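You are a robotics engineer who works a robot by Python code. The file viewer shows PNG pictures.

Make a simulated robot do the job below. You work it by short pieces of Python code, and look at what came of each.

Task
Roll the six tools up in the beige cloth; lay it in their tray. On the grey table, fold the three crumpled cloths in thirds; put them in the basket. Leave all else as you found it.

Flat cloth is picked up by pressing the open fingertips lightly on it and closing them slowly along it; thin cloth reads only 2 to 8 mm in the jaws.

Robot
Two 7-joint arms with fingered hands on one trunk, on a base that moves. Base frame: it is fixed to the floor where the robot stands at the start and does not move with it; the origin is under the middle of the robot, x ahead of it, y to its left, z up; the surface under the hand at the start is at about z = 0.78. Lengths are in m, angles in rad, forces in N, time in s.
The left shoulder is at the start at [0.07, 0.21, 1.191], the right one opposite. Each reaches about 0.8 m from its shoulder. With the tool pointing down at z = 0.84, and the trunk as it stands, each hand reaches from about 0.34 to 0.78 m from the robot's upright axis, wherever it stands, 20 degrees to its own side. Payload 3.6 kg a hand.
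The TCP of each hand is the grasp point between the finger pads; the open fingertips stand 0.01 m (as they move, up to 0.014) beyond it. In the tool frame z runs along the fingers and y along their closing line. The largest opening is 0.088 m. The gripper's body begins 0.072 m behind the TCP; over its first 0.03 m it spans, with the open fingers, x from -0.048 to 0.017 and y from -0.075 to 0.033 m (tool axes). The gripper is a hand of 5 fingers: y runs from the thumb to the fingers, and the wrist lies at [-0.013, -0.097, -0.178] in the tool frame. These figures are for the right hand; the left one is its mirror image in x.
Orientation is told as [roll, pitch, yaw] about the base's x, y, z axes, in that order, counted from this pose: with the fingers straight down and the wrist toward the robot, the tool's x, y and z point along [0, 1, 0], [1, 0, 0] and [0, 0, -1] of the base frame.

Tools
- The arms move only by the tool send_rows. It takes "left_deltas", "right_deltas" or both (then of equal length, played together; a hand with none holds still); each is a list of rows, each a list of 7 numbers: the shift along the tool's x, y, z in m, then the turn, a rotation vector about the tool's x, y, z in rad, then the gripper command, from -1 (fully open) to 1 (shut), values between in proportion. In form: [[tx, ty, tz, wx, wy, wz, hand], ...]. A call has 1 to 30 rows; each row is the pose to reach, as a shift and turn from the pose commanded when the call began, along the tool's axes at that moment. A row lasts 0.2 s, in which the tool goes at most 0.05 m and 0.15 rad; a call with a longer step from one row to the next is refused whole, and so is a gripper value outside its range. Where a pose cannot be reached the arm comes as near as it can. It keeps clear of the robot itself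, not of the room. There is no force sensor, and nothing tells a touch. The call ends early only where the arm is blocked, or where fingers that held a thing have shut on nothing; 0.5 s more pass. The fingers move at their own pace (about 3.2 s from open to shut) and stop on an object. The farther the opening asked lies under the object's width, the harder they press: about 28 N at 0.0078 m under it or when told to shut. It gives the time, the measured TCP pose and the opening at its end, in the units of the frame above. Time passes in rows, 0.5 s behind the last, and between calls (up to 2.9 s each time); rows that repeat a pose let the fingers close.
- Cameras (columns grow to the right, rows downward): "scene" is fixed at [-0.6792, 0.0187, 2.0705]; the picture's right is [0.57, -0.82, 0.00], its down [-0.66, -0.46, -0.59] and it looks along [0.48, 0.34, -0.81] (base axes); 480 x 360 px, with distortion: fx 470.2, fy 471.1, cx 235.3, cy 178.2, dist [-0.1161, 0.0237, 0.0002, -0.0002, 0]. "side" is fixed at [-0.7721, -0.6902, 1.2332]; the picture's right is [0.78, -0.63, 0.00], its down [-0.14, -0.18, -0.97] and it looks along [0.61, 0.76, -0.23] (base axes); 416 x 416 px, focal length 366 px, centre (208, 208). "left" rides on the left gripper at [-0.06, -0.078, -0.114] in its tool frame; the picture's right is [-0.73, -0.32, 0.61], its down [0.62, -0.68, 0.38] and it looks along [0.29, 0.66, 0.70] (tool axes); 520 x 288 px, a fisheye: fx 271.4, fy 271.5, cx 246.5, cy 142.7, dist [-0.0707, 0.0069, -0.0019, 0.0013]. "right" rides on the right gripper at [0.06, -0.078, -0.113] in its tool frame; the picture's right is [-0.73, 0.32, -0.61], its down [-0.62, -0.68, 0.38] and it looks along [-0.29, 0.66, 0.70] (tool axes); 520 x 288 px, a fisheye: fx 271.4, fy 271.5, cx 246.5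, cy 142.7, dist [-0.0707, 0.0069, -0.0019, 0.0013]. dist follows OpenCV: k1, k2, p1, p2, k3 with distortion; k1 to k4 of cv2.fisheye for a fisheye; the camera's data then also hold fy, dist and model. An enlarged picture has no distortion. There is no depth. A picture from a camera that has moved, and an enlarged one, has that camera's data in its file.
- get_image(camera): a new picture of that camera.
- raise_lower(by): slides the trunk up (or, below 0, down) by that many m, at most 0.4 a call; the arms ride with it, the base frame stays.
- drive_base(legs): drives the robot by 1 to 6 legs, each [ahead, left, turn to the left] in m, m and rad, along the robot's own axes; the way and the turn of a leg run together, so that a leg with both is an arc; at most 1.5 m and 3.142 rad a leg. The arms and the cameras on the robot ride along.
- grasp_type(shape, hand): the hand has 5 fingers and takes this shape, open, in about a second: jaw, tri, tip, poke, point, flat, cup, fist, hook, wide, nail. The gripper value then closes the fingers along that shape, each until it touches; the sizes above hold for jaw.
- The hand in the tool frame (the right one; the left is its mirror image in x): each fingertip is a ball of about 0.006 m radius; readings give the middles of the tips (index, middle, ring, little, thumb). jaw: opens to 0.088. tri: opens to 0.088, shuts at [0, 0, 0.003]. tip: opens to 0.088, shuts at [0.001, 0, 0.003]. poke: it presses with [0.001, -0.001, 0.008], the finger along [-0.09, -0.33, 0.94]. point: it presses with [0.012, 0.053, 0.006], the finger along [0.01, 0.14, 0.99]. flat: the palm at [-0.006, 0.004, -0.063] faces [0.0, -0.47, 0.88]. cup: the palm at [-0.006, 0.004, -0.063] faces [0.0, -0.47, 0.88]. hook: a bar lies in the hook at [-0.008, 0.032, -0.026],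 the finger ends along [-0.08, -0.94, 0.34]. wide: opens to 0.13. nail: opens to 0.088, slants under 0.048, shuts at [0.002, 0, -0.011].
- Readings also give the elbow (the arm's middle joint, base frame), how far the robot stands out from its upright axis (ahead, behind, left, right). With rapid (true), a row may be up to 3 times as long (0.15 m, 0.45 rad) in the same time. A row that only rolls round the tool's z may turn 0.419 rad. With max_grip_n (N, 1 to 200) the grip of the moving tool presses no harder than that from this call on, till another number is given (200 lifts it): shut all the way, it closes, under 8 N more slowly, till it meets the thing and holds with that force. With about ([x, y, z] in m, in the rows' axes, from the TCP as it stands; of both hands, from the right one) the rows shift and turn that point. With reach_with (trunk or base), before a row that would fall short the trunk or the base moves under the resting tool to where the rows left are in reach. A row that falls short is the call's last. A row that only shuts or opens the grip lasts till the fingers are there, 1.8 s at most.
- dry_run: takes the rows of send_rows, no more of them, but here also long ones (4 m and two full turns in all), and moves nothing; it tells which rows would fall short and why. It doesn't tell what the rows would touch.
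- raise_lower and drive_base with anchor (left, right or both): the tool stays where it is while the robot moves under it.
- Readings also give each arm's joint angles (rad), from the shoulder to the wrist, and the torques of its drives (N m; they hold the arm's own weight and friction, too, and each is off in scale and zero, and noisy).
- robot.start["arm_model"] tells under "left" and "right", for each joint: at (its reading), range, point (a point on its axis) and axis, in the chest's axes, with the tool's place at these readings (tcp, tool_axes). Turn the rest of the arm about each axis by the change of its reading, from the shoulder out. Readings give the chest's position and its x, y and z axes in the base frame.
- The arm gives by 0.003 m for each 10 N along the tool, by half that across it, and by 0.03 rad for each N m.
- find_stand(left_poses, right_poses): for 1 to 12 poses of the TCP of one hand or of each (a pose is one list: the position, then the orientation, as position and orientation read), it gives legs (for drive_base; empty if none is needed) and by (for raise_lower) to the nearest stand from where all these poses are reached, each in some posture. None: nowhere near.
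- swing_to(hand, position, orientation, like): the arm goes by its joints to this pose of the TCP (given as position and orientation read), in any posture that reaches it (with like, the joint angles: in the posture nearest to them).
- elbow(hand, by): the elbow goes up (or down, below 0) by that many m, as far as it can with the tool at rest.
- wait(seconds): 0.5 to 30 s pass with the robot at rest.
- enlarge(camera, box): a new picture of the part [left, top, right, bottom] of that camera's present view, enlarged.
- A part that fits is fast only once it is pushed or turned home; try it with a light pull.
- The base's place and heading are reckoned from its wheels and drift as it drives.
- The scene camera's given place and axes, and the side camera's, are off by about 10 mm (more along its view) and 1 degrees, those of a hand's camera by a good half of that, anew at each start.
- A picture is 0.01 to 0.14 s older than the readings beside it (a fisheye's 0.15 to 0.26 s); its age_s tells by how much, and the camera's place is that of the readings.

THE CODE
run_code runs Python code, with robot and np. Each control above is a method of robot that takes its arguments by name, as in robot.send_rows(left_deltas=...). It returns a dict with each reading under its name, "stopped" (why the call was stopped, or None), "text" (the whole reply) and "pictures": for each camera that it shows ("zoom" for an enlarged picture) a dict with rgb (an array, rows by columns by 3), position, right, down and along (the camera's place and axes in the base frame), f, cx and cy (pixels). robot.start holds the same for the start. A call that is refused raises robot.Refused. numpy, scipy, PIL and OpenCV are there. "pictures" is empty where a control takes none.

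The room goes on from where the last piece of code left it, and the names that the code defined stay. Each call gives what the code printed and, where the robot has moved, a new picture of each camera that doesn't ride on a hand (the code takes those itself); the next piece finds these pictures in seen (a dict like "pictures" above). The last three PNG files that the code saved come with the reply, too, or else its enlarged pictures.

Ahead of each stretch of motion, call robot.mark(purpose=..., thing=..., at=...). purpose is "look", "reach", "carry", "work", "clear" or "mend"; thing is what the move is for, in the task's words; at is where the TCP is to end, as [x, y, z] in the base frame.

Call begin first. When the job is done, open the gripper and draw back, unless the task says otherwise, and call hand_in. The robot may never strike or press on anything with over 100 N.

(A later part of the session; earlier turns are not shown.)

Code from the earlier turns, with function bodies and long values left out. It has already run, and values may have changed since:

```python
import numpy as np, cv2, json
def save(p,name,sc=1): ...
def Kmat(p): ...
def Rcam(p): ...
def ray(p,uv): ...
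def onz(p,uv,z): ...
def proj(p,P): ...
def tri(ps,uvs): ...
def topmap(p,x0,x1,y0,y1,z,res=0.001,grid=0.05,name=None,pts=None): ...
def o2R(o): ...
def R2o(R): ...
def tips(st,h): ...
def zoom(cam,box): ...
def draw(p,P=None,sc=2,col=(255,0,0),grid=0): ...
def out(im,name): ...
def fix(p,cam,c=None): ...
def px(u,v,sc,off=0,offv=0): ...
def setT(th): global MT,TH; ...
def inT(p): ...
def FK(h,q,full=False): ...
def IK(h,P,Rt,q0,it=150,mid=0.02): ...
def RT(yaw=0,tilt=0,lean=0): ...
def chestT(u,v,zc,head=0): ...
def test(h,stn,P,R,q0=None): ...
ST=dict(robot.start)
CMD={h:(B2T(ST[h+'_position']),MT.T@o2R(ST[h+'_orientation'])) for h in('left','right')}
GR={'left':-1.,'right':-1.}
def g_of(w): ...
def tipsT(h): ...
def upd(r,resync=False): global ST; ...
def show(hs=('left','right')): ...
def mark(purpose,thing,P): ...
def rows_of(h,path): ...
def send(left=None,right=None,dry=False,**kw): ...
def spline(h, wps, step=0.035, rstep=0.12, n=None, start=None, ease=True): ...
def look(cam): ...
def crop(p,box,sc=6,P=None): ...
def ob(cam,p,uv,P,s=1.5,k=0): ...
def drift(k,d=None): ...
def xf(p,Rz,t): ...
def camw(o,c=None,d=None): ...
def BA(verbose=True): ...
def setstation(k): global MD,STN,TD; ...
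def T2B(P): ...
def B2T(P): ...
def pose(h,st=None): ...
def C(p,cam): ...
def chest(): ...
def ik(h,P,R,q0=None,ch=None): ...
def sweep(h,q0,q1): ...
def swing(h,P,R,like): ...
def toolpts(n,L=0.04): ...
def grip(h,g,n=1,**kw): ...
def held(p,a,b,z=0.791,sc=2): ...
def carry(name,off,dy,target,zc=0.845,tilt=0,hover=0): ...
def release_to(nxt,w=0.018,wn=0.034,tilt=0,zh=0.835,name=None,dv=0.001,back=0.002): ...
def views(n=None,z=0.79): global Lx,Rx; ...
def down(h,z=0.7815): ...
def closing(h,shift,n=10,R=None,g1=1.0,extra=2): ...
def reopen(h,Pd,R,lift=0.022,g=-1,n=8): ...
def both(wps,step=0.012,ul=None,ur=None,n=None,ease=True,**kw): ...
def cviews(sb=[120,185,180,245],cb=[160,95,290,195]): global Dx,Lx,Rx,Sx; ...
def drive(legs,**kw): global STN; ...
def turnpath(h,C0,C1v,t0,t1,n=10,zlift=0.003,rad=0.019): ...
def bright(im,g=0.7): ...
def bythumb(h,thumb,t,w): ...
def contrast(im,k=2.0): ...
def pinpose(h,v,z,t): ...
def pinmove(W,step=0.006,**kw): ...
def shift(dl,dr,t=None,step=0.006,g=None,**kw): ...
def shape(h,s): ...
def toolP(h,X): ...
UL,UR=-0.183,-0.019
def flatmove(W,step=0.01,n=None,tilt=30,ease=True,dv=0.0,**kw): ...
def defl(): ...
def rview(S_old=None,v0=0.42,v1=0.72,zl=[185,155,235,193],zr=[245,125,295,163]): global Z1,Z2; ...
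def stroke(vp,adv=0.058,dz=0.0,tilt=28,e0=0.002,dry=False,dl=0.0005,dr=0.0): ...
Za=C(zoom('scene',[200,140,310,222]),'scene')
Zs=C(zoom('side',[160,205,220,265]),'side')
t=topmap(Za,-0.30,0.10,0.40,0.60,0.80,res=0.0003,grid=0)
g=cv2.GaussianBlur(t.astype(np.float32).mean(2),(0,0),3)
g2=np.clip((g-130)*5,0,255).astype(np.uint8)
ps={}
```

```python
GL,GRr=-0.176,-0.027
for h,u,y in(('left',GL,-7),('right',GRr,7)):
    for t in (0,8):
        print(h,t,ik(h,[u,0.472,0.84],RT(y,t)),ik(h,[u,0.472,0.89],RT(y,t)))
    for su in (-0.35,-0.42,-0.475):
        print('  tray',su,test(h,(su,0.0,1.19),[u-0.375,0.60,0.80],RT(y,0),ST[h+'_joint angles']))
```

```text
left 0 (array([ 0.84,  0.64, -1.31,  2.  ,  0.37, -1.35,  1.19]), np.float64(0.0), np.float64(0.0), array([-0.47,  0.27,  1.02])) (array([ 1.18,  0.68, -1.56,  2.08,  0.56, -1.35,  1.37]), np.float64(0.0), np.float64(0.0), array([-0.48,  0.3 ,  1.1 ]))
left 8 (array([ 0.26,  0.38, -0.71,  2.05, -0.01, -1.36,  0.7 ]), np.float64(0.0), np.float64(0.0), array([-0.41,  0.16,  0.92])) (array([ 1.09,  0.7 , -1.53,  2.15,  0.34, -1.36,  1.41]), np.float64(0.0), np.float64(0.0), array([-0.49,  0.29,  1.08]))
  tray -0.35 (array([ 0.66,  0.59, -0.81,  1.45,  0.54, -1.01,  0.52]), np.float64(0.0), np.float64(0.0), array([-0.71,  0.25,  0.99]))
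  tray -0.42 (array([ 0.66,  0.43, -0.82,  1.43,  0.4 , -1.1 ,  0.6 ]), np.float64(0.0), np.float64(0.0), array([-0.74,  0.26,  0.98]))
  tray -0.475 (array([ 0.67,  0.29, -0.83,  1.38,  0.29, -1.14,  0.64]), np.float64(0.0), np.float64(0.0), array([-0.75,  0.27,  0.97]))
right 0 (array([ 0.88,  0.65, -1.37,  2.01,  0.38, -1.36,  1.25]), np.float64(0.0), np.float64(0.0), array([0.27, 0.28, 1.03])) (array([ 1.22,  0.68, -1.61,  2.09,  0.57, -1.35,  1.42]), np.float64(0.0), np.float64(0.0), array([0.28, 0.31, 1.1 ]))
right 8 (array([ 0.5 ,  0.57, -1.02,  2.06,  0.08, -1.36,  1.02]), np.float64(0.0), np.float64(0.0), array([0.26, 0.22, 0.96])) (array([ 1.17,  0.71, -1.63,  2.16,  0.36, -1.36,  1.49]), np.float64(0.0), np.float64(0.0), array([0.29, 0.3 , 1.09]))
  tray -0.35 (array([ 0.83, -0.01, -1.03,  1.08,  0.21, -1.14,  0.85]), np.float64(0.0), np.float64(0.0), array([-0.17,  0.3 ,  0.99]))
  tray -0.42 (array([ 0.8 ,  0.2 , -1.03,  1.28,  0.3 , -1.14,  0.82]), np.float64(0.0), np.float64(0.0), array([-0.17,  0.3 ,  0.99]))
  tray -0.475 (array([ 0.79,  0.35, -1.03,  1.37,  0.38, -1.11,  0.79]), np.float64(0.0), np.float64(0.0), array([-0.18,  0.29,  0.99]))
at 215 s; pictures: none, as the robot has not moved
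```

```python
for cz in (1.19,1.25,1.30):
  for h,u,y in(('left',GL,-7),('right',GRr,7)):
    print(cz,h,test(h,(-0.10,0.0,cz),[u,0.472,0.79],RT(y,0),ST[h+'_joint angles']),test(h,(-0.10,0.0,cz),[u,0.50,0.88],RT(y,0),ST[h+'_joint angles'])[0],test(h,(-0.475,0.0,cz),[u-0.375,0.60,0.79],RT(y,0),ST[h+'_joint angles'])[:3])
print(robot.start['text'][:2500])
print(ST['text'][:1500])
```

```text
1.19 left (array([ 0.31,  0.4 , -0.77,  1.9 ,  0.09, -1.33,  0.73]), np.float64(0.0), np.float64(0.0), array([-0.41,  0.18,  0.92])) [ 1.06  0.65 -1.41  1.97  0.54 -1.34  1.23] (array([ 0.66,  0.28, -0.83,  1.35,  0.28, -1.12,  0.64]), np.float64(0.0), np.float64(0.0))
1.19 right (array([ 0.47,  0.5 , -0.99,  1.89,  0.16, -1.32,  0.93]), np.float64(0.0), np.float64(0.0), array([0.24, 0.21, 0.95])) [ 1.09  0.64 -1.45  1.97  0.54 -1.34  1.26] (array([ 0.77,  0.34, -1.03,  1.35,  0.37, -1.08,  0.79]), np.float64(0.0), np.float64(0.0))
1.25 left (array([ 0.26,  0.37, -0.78,  1.73,  0.02, -1.15,  0.74]), np.float64(0.0), np.float64(0.0), array([-0.4 ,  0.16,  0.97])) [ 0.56  0.49 -0.95  1.86  0.25 -1.35  0.88] (array([ 0.62,  0.22, -0.84,  1.16,  0.23, -0.94,  0.63]), np.float64(0.0), np.float64(0.0))
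1.25 right (array([ 0.4 ,  0.45, -0.99,  1.72,  0.07, -1.15,  0.93]), np.float64(0.0), np.float64(0.0), array([0.22, 0.19, 0.99])) [ 0.61  0.5  -1.02  1.86  0.27 -1.35  0.94] (array([ 0.72,  0.27, -1.04,  1.15,  0.3 , -0.91,  0.78]), np.float64(0.0), np.float64(0.0))
1.3 left (array([ 0.24,  0.33, -0.81,  1.55, -0.03, -0.99,  0.77]), np.float64(0.0), np.float64(0.0), array([-0.39,  0.16,  1.02])) [ 0.37  0.37 -0.79  1.74  0.11 -1.23  0.72] (array([ 0.62,  0.15, -0.86,  0.93,  0.2 , -0.76,  0.64]), np.float64(0.0), np.float64(0.0))
1.3 right (array([ 0.36,  0.4 , -1.01,  1.55,  0.01, -1.  ,  0.96]), np.float64(0.0), np.float64(0.0), array([0.21, 0.19, 1.03])) [ 0.51  0.46 -1.    1.74  0.18 -1.22  0.91] (array([ 0.7 ,  0.19, -1.06,  0.92,  0.27, -0.74,  0.78]), np.float64(0.0), np.float64(0.0))
time: 0.0
left_position: [0.2158, 0.6444, 0.9853]
left_orientation: [-0.002, 0.0, 0.0]
left_width: 0.0877
left_shape: jaw
left_fingertips: [[-0.0048, 0.0496, 0.002], [0.0086, 0.0502, 0.0032], [0.0226, 0.0502, 0.0002], [0.036, 0.0479, -0.0157], [0.0001, -0.0496, 0.0008]]
left_joint angles: [0.232, 2.288, -1.449, 1.653, 0.532, 0.675, 1.225]
left_joint torques: [0.6, 13.52, 1.34, -2.09, 0.26, 0.22, -0.09]
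left_elbow: [0.032, 0.461, 1.366]
right_position: [0.5365, 0.0786, 1.0191]
right_orientation: [0.0, 0.003, 0.0]
right_width: 0.0877
right_shape: jaw
right_fingertips: [[0.0047, 0.0491, 0.0019], [-0.0084, 0.0504, 0.0023], [-0.0233, 0.0497, -0.0003], [-0.0365, 0.0477, -0.0168], [0.0, -0.0506, 0.0009]]
right_joint angles: [1.92, 0.073, -1.95, 1.599, -1.901, 1.197, -1.494]
right_joint torques: [11.04, 0.75, 3.35, -0.52, -0.51, -0.09, -0.04]
right_elbow: [0.363, -0.206, 1.286]
trunk travel left (down, up): [-0.726, 0.214]
robot x, y, heading: [-0.0007, 0.0013, -0.003]
stands out: [0.6, 0.27, 0.71, 0.27]
chest position: [0.0022, 0.0025, 1.1906]
chest axes: [[1.0, 0.0, -0.0018], [0.0, 1.0, -0.0021], [0.0018, 0.0021, 1.0]]
time: 214.8
left_position: [-0.0401, 0.4453, 0.7545]
left_orientation: [-0.003, -0.504, 1.119]
left_width: 0.0807
left_shape: flat
left_fingertips: [[-0.0103, 0.0811, -0.0202], [0.0086, 0.0901, -0.0173], [0.0266, 0.0821, -0.0202], [0.0465, 0.0635, -0.0295], [-0.0333, 0.0474, -0.0392]]
left_joint angles: [-0.237, 0.398, -0.693, 1.97, -0.817, -0.721, 1.114]
left_joint torques: [-0.12, 2.07, -0.13, 2.42, 0.4, -0.1, -0.16]
left_elbow: [-0.382, 0.159, 0.904]
right_position: [0.1127, 0.3862, 0.7517]
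right_orientation: [-0.002, -0.49, 1.36]
right_width: 0.0807
right_shape: flat
right_fingertips: [[0.0095, 0.0816, -0.0204], [-0.0092, 0.0889, -0.017], [-0.0275, 0.0817, -0.0207], [-0.0461, 0.0624, -0.0301], [0.0339, 0.0472, -0.0391]]
right_joint angles: [0.009, 0.607, -1.04, 1.984, -0.822, -0.983, 1.414]
right_joint torques: [2.62, 1.66, -0.08, 7.27, -0.54, -0.03, 0.0]
right_elbow: [0.28, 0.005, 0.925]
left joints allow a turn about the tool's z of: [2.094, -0.873]
right joints allow a turn about the tool's z of: [1.222, -2.094]
trunk travel left (down, up): [-0.726, 0.214]
robot x, y, heading: [-0.0969, 0.0372, 1.246]
stands out: [0.48, 0.27, 0.38, 0.44]
chest position: [-0.0931, 0.0382, 1.1907]
chest axes: [[0.3168, 0.9485, -0.0001], [-0.9485, 0.3168, 0.0001], [0.0001, 0.0001, 1.0]]
at 215 s; pictures: none, as the robot has not moved
```

```python
mark('reach','beige cloth roll with the six tools',[GL,0.472,0.83])
r=upd(robot.raise_lower(by=0.085),True)
pl=spline('left',[([GL,0.472,0.838],RT(-7,0),-1)],step=0.02,rstep=0.1)
pr=spline('right',[([GRr,0.472,0.838],RT(7,0),-1)],n=len(pl))
r=send(pl,pr)
shape('left','wide');shape('right','wide')
show()
for h in ('left','right'): print(h,ST[h+'_fingertips'],tipsT(h).round(4))
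cviews(cb=[200,140,310,222])
out(topmap(Sx,-0.30,0.10,0.36,0.58,0.80,res=0.0003,grid=0.02),'c.png')
```

```text
left [-0.1759  0.4721  0.8387] err mm [0.1 0.1 0.7] deg [0.  0.2 0.2] w 0.1299 q [0.227, 0.323, -0.719, 1.806, 0.003, -1.234, 0.667] tq [6.08, 1.22, 1.15, 5.0, -0.19, 0.34, -0.09] elb [-0.39  0.16  0.99]
right [-0.0269  0.4725  0.8386] err mm [0.1 0.5 0.6] deg [ 0.1 -0.1  0.2] w 0.1088 q [0.419, 0.499, -0.997, 1.819, 0.101, -1.218, 0.949] tq [6.5, 0.92, 1.59, 6.92, -0.4, 0.15, -0.06] elb [0.23 0.2  1.03]
t 221.0 chest [-0.1    0.003  1.275] stopped None
left [[-0.005, 0.0701, -0.0123], [0.0089, 0.0715, -0.0116], [0.0231, 0.0708, -0.0138], [0.0386, 0.065, -0.0319], [0.0001, -0.0703, -0.0128]] [[-0.1625  0.5411  0.851 ]
 [-0.1762  0.5442  0.8503]
 [-0.1904  0.5451  0.8526]
 [-0.2064  0.5412  0.8708]
 [-0.1843  0.4023  0.8515]]
right [[0.0051, 0.0702, -0.0121], [-0.0091, 0.0733, -0.0115], [-0.0238, 0.0741, -0.0152], [-0.0401, 0.0658, -0.0334], [0.0086, -0.0638, -0.0074]] [[-0.0407  0.5415  0.8508]
 [-0.027   0.5463  0.8503]
 [-0.0125  0.5489  0.854 ]
 [ 0.0047  0.5427  0.8722]
 [-0.0275  0.4081  0.8459]]
at 221 s; pictures: scene, side, a.png, b.png, c.png
```

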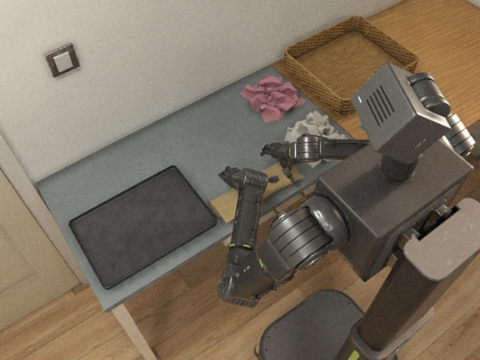

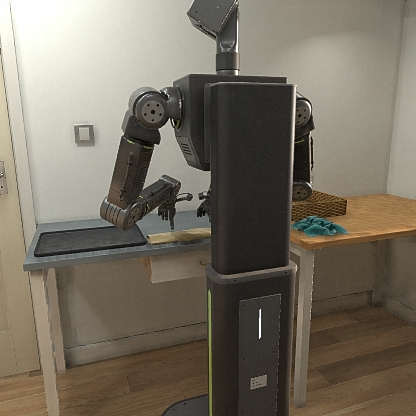

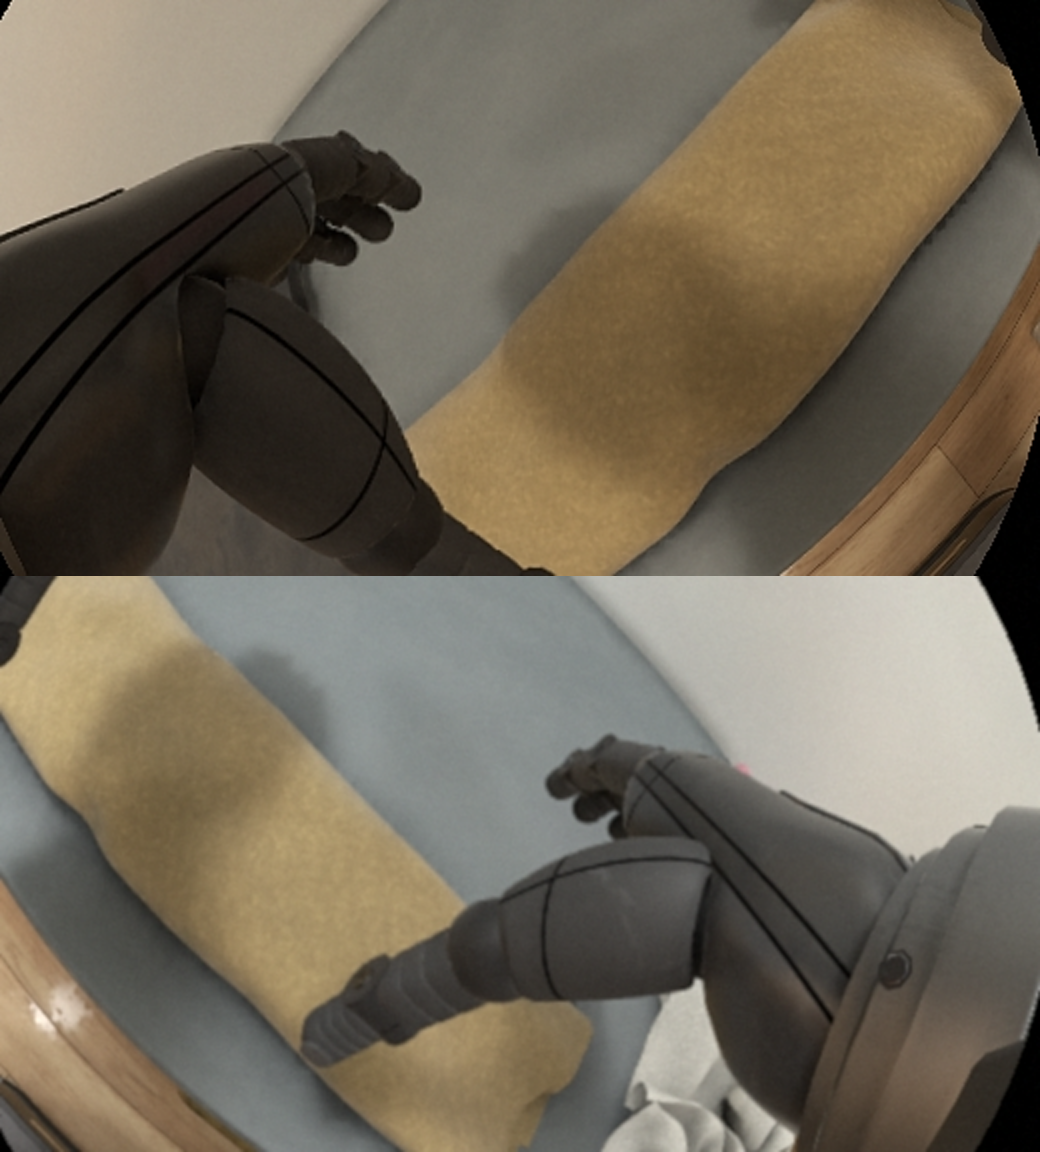

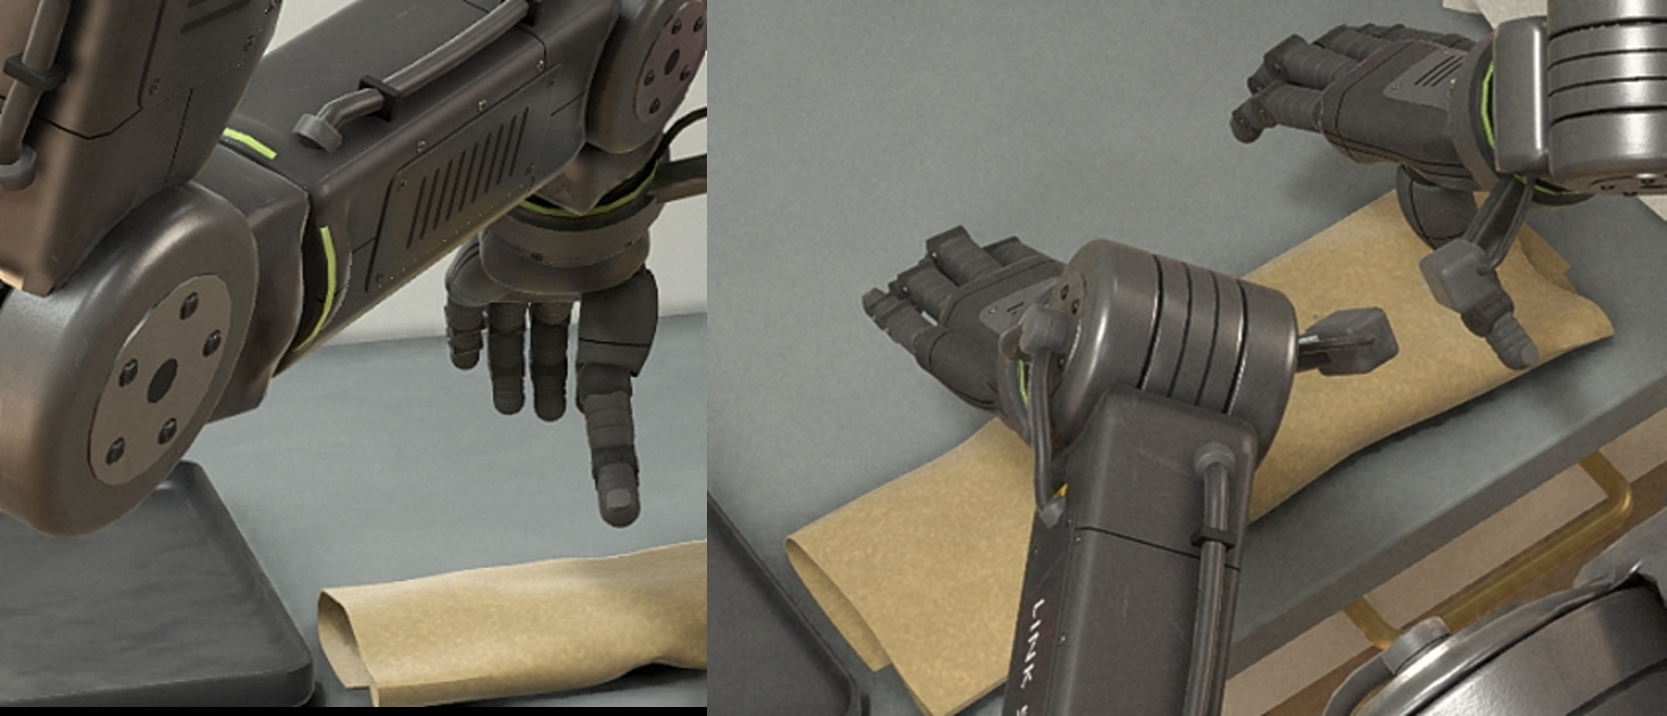

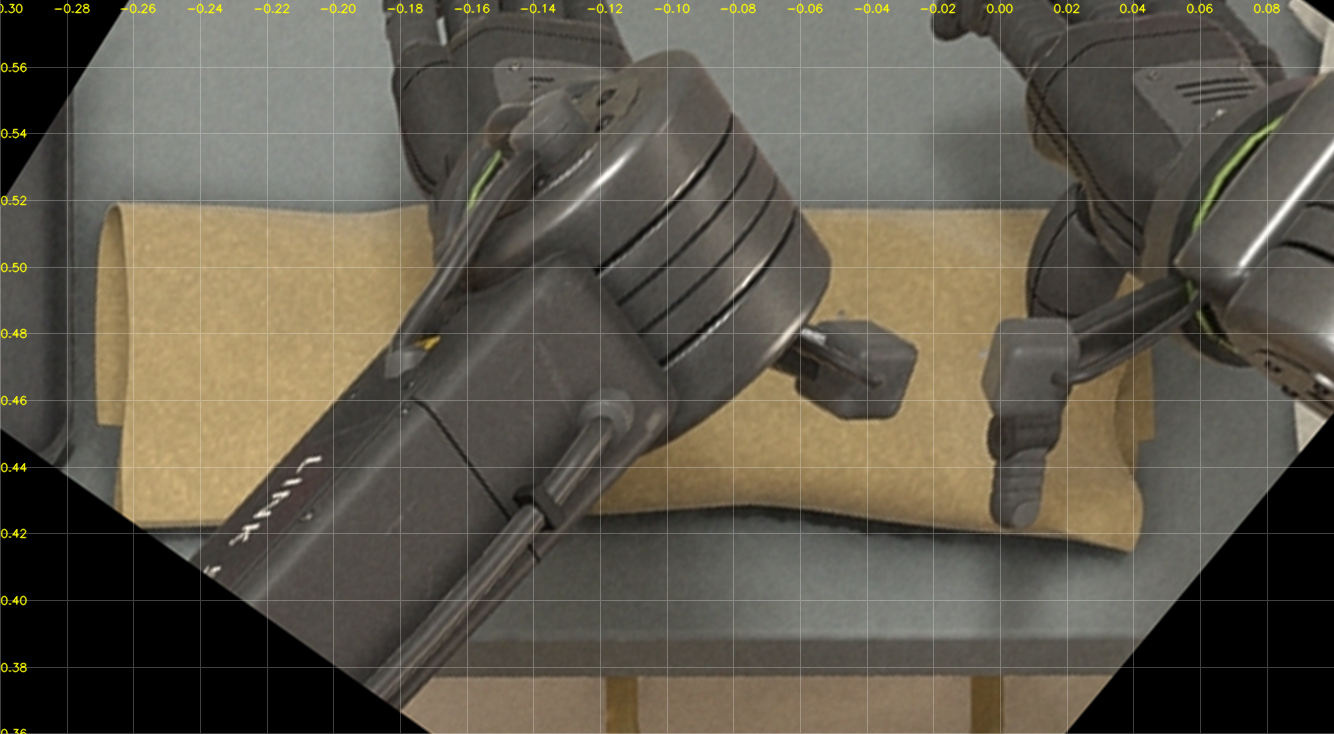

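```python
def zw(w): return 0.008-2.5*(w-0.04)**2
def gw(w): return 1-2*w/0.13
mark('reach','beige cloth roll with the six tools',[GL,0.474,0.795])
ps={}
for h,u,y in(('left',GL,-7),('right',GRr,7)):
    R=RT(y,0)
    a=spline(h,[([u,0.474,0.80],R,gw(0.12)),([u,0.474,0.7885+zw(0.118)],R,gw(0.118))],n=8)
    b=[(np.array([u,0.474,0.7885+zw(w+0.006)]),R,gw(w)) for w in np.linspace(0.113,0.06,12)]
    ps[h]=a+b
r=send(ps['left'],ps['right'],max_grip_n=10)
show()
for h in ('left','right'): print(h,ST[h+'_fingertips'],tipsT(h).round(4))
cviews(sb=[140,195,215,260],cb=[200,140,310,222])
```

```text
left [-0.1759  0.4741  0.7944] err mm [ 0.1  0.1 -0.4] deg [0.1 0.2 0.2] w 0.0385 q [0.215, 0.307, -0.745, 1.662, -0.031, -1.091, 0.696] tq [5.97, 1.14, 1.18, 4.85, -0.25, 0.35, -0.09] elb [-0.39  0.15  0.99]
right [-0.0273  0.4739  0.7956] err mm [-0.3 -0.1  0.8] deg [ 0.2 -0.1  0.2] w 0.0355 q [0.382, 0.459, -1.009, 1.681, 0.044, -1.094, 0.962] tq [6.12, 0.88, 1.66, 6.97, -0.42, 0.02, 0.0] elb [0.22 0.19 1.02]
t 228.0 chest [-0.1    0.003  1.275] stopped None
left [[-0.0052, 0.0251, 0.0028], [0.0087, 0.0251, 0.0023], [0.0226, 0.0197, -0.0001], [0.0351, 0.0211, -0.0102], [0.0, -0.0267, 0.0017]] [[-0.1678  0.4984  0.7916]
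 [-0.1816  0.5001  0.7922]
 [-0.196   0.4963  0.7946]
 [-0.2083  0.4992  0.8048]
 [-0.1791  0.4476  0.7926]]
right [[0.0053, 0.0222, 0.0026], [-0.0087, 0.023, 0.0029], [-0.0236, 0.0179, -0.0002], [-0.0362, 0.02, -0.0099], [0.0001, -0.0227, 0.0025]] [[-0.0354  0.4953  0.7931]
 [-0.0216  0.4978  0.7928]
 [-0.0062  0.4946  0.7959]
 [ 0.0061  0.4982  0.8056]
 [-0.0246  0.4514  0.793 ]]
at 228 s; pictures: scene, side, a.png, b.png
```

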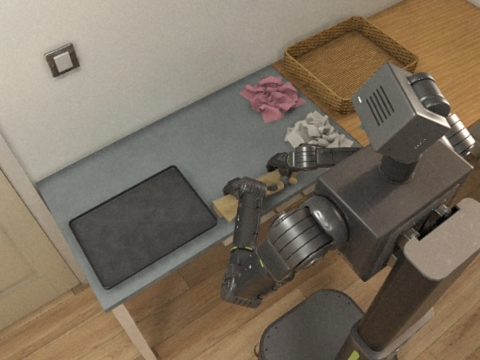

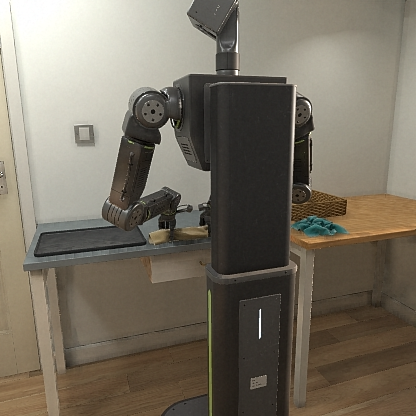

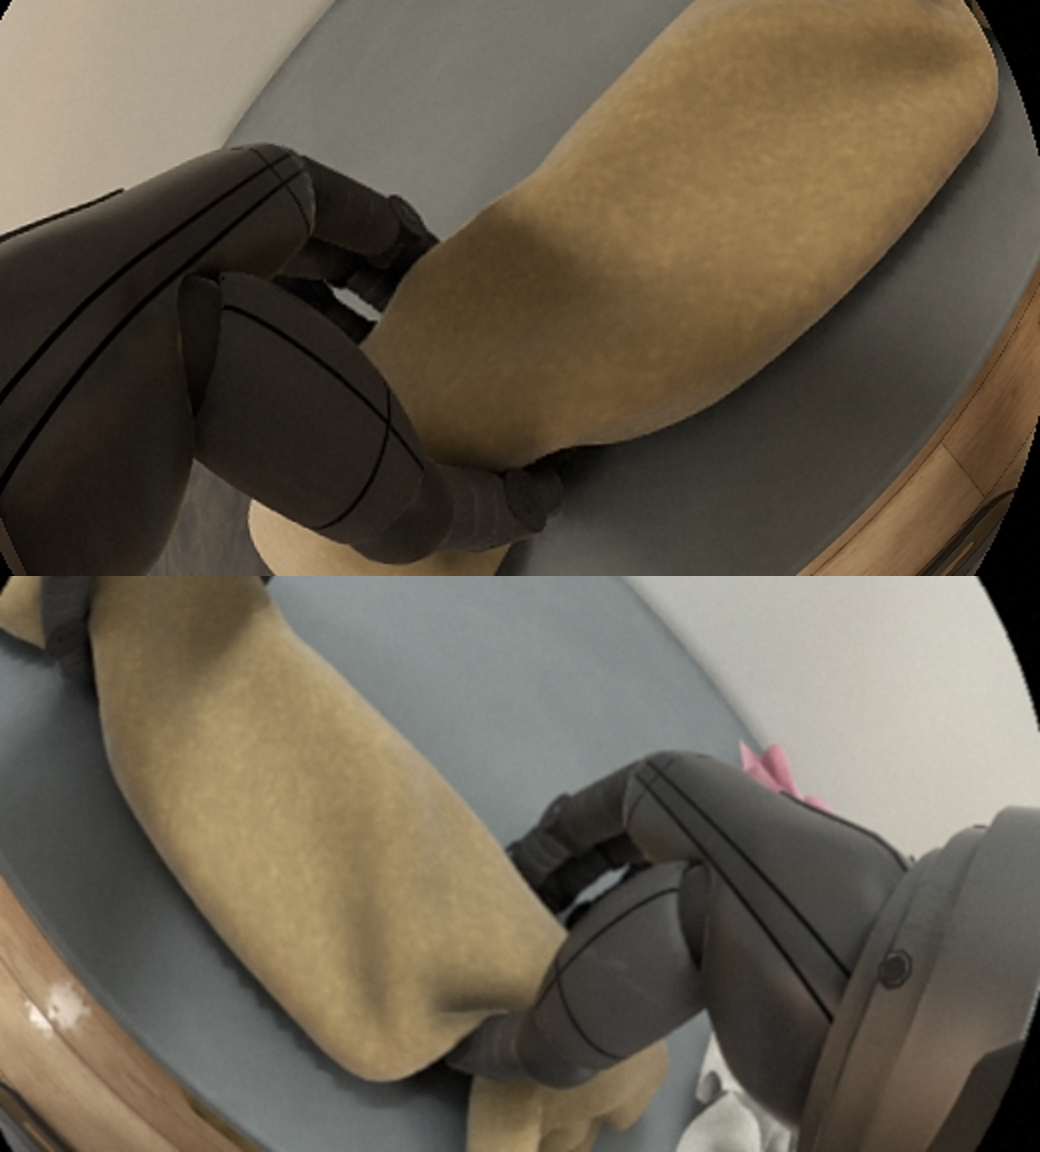

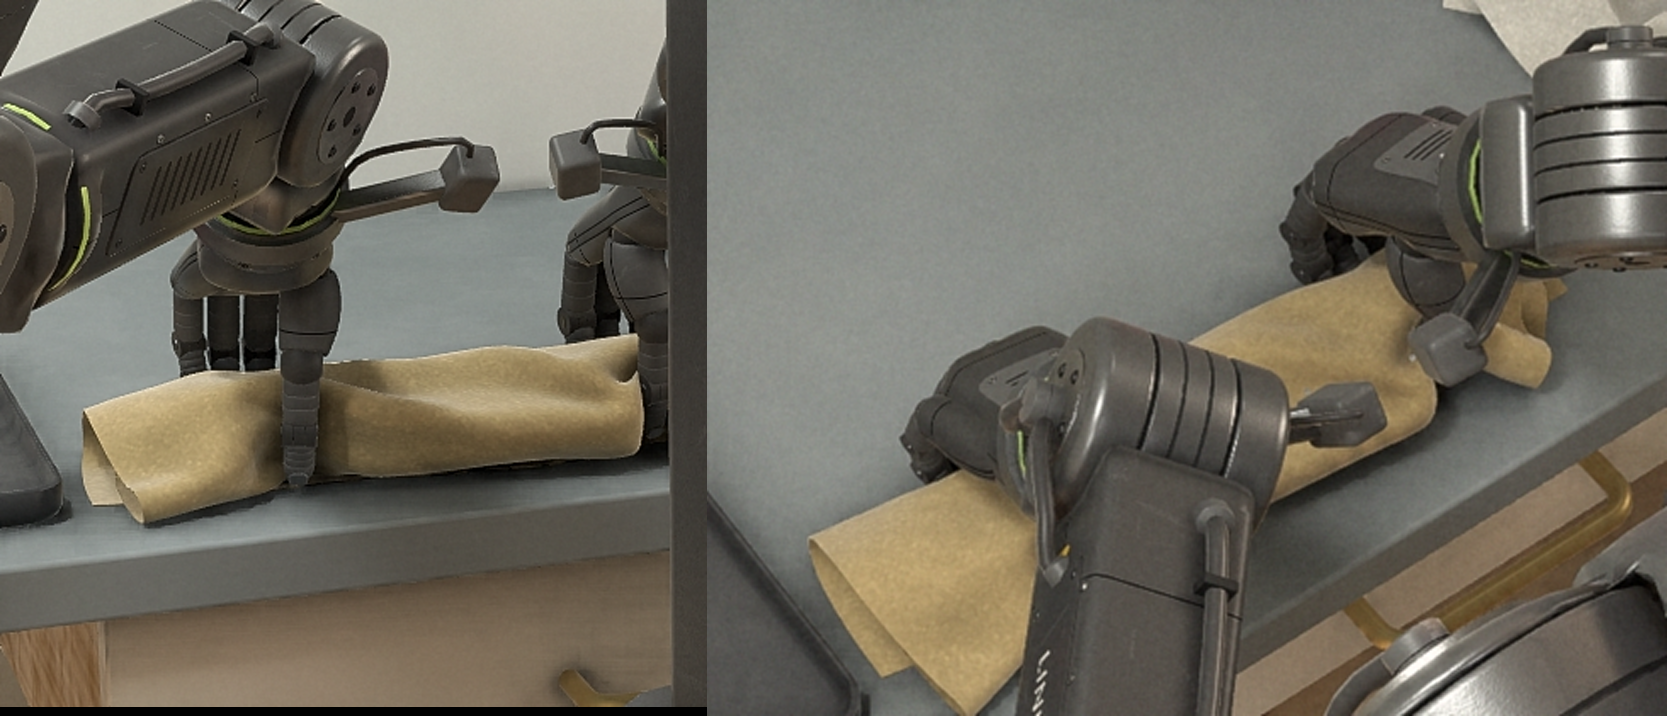

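```python
ps={}
for h,u,y in(('left',GL,-7),('right',GRr,7)):
    R=RT(y,0);g0=GR[h]
    ps[h]=[(np.array([u,0.474,0.7948-0.003*min(1,(i+1)/2)]),R,g0+(1-g0)*min(1,(i+1)/6)) for i in range(8)]
r=send(ps['left'],ps['right'],max_grip_n=10)
show()
for h in ('left','right'): print(h,ST[h+'_fingertips'],tipsT(h).round(4))
cviews(sb=[140,195,215,260],cb=[200,140,310,222])
```

```text
left [-0.1761  0.4737  0.7927] err mm [-0.1 -0.3  0.9] deg [0.1 0.2 0.2] w 0.0166 q [0.213, 0.305, -0.745, 1.656, -0.035, -1.086, 0.698] tq [5.34, 1.25, 1.15, 4.3, -0.01, 0.28, -0.09] elb [-0.39  0.15  0.99]
right [-0.0275  0.4734  0.7932] err mm [-0.5 -0.6  1.4] deg [ 0.1 -0.1  0.2] w 0.0126 q [0.379, 0.457, -1.009, 1.672, 0.04, -1.087, 0.963] tq [6.28, 0.62, 1.32, 6.76, -0.37, 0.15, -0.03] elb [0.22 0.19 1.02]
t 233.9 chest [-0.1    0.003  1.275] stopped None
left [[-0.0052, 0.0131, 0.0027], [0.0084, 0.012, 0.0017], [0.0233, 0.0098, -0.001], [0.0362, 0.0121, -0.0099], [0.0001, -0.0063, 0.0001]] [[-0.1694  0.4861  0.79  ]
 [-0.1831  0.4866  0.7911]
 [-0.1981  0.4862  0.7938]
 [-0.2106  0.49    0.8028]
 [-0.177   0.4675  0.7926]]
right [[0.0059, 0.0111, 0.0031], [-0.0094, 0.0103, 0.002], [-0.0228, 0.0079, -0.0004], [-0.036, 0.0093, -0.0103], [0.0009, -0.0082, 0.0005]] [[-0.0347  0.4837  0.7901]
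 [-0.0194  0.4848  0.7912]
 [-0.0059  0.4841  0.7937]
 [ 0.007   0.4871  0.8036]
 [-0.0274  0.4652  0.7927]]
at 235 s; pictures: scene, side, a.png, b.png
```

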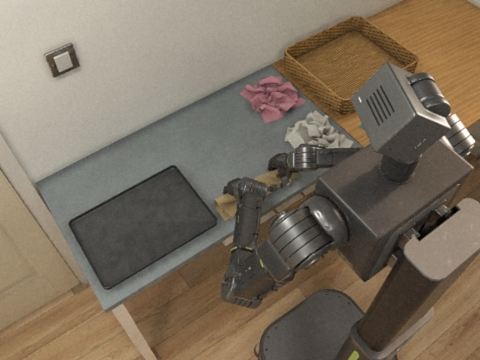

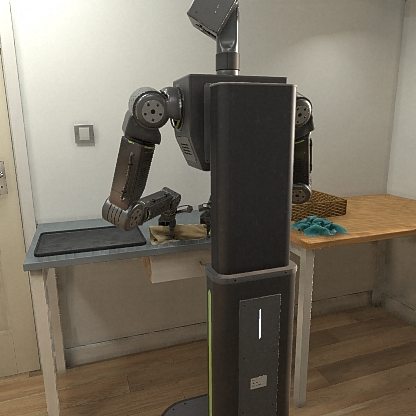

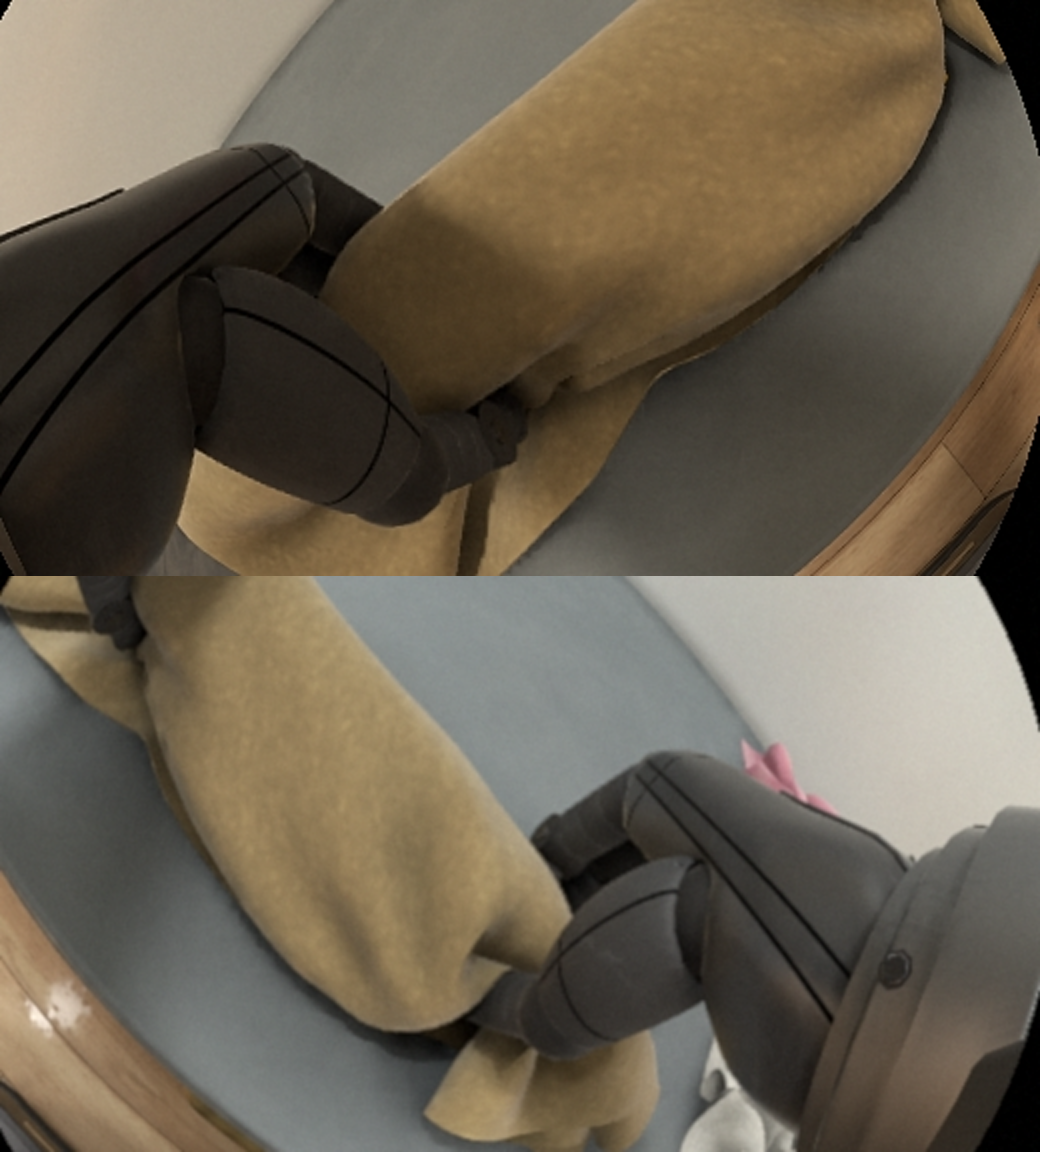

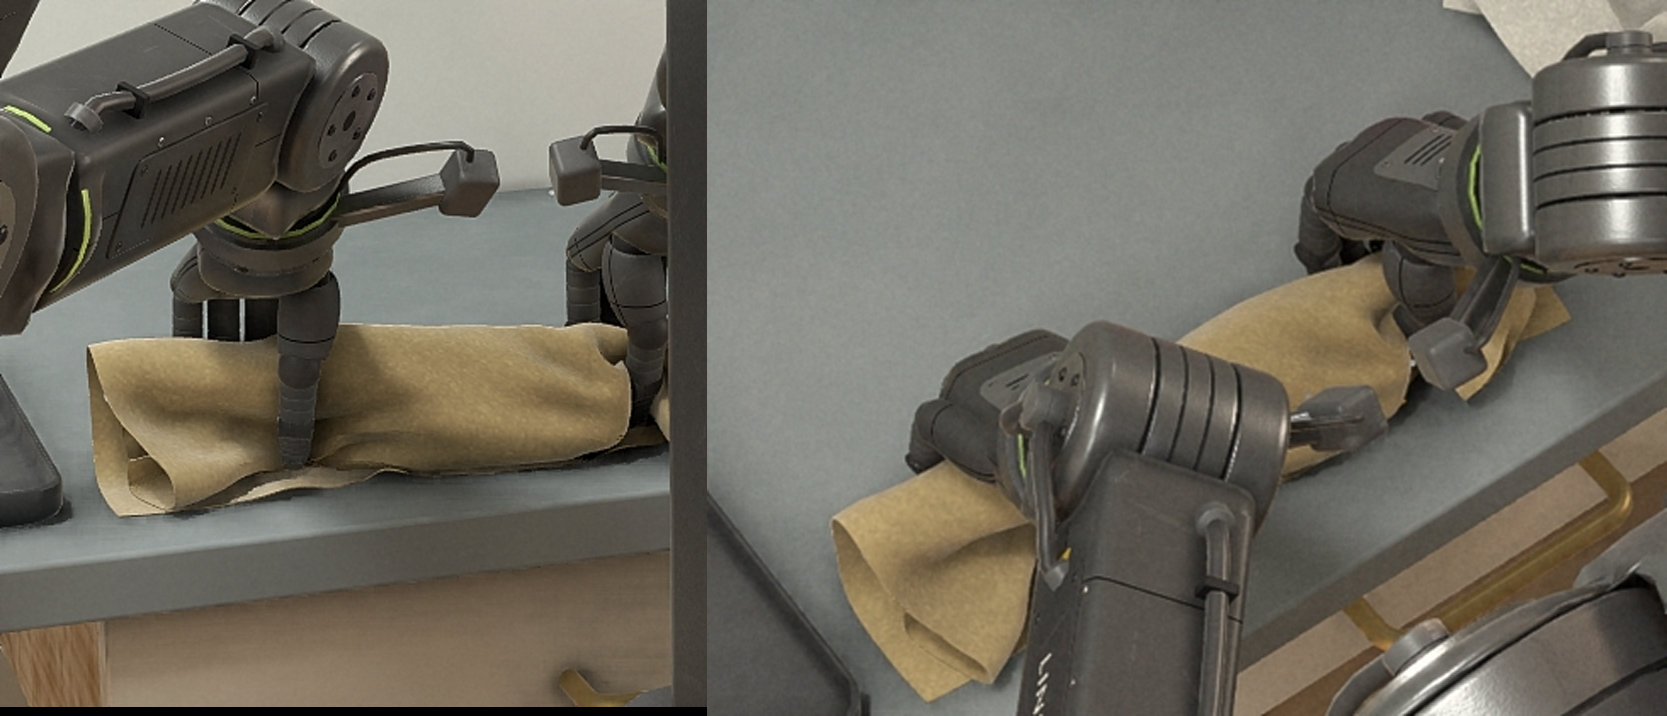

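```python
mark('carry','beige cloth roll with the six tools',[GL-0.375,0.58,0.80])
pl=spline('left',[([GL,0.478,0.83],RT(-7,0),1),([GL,0.52,0.875],RT(-7,0),1)],step=0.012)
pr=spline('right',[([GRr,0.478,0.83],RT(7,0),1),([GRr,0.52,0.875],RT(7,0),1)],n=len(pl))
r=send(pl,pr)
show()
cviews(sb=[135,175,215,255],cb=[190,120,300,202])
```

```text
left [-0.1759  0.5198  0.8756] err mm [ 0.1 -0.2  0.6] deg [0.  0.2 0.1] w 0.0118 q [0.372, 0.281, -0.684, 1.733, 0.098, -1.295, 0.6] tq [8.14, -0.1, 1.62, 5.2, -0.1, 0.51, -0.08] elb [-0.38  0.2   1.  ]
right [-0.0275  0.5198  0.8757] err mm [-0.5 -0.2  0.7] deg [ 0.1 -0.1  0.2] w 0.0056 q [0.541, 0.456, -0.948, 1.749, 0.216, -1.26, 0.862] tq [8.17, -0.08, 2.08, 6.69, -0.39, 0.33, 0.01] elb [0.22 0.24 1.04]
t 237.7 chest [-0.1    0.004  1.275] stopped None
at 238 s; pictures: scene, side, a.png, b.png
```

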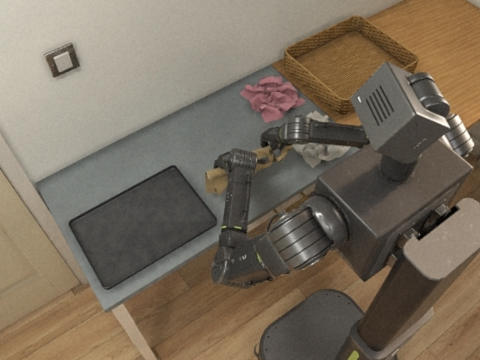

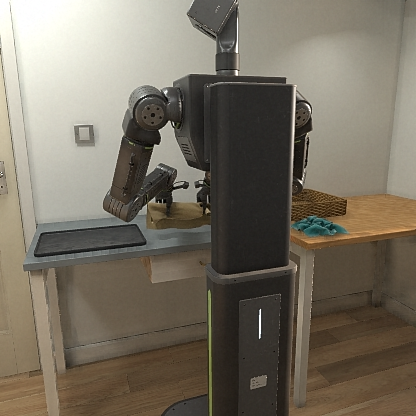

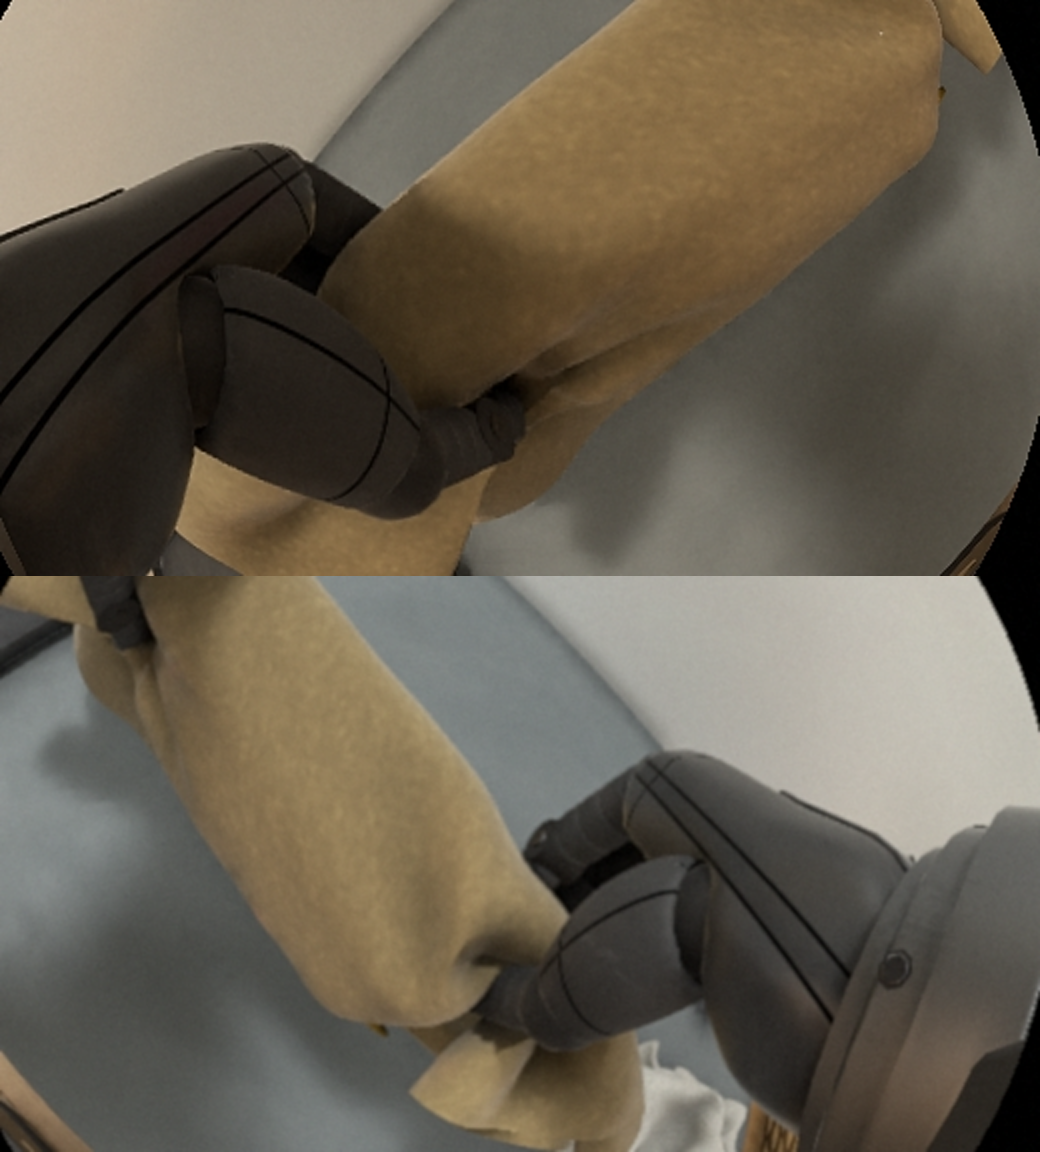

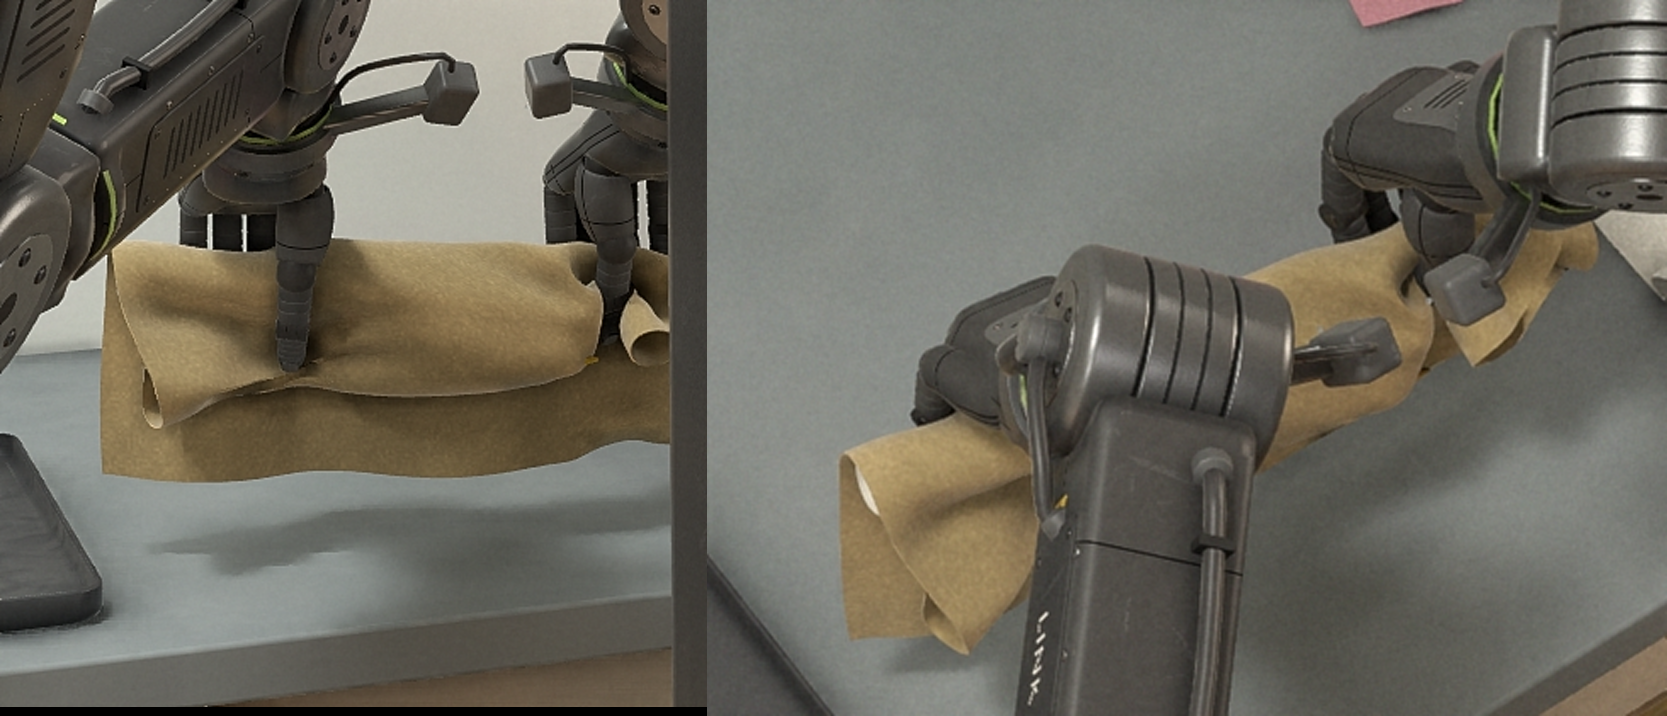

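```python
Z1=C(zoom('side',[143,198,173,232]),'side');Z2=C(zoom('side',[188,198,218,232]),'side')
out(np.hstack([draw(Z1,None,2),draw(Z2,None,2)]),'a.png')
Z3=C(zoom('scene',[198,162,238,200]),'scene');Z4=C(zoom('scene',[255,135,295,173]),'scene')
out(np.hstack([draw(Z3,None,2),draw(Z4,None,2)]),'b.png')
Z5=zoom('right',[130,160,330,288]);Z6=zoom('left',[400,0,520,100])
a=draw(C(Z5,'right'),None,2);b=draw(C(Z6,'left'),None,2);hh=max(a.shape[0],b.shape[0])
out(np.hstack([np.pad(a,((0,hh-a.shape[0]),(0,0),(0,0))),np.pad(b,((0,hh-b.shape[0]),(0,0),(0,0)))]),'c.png')
```

```text
at 238 s; pictures: a.png, b.png
```

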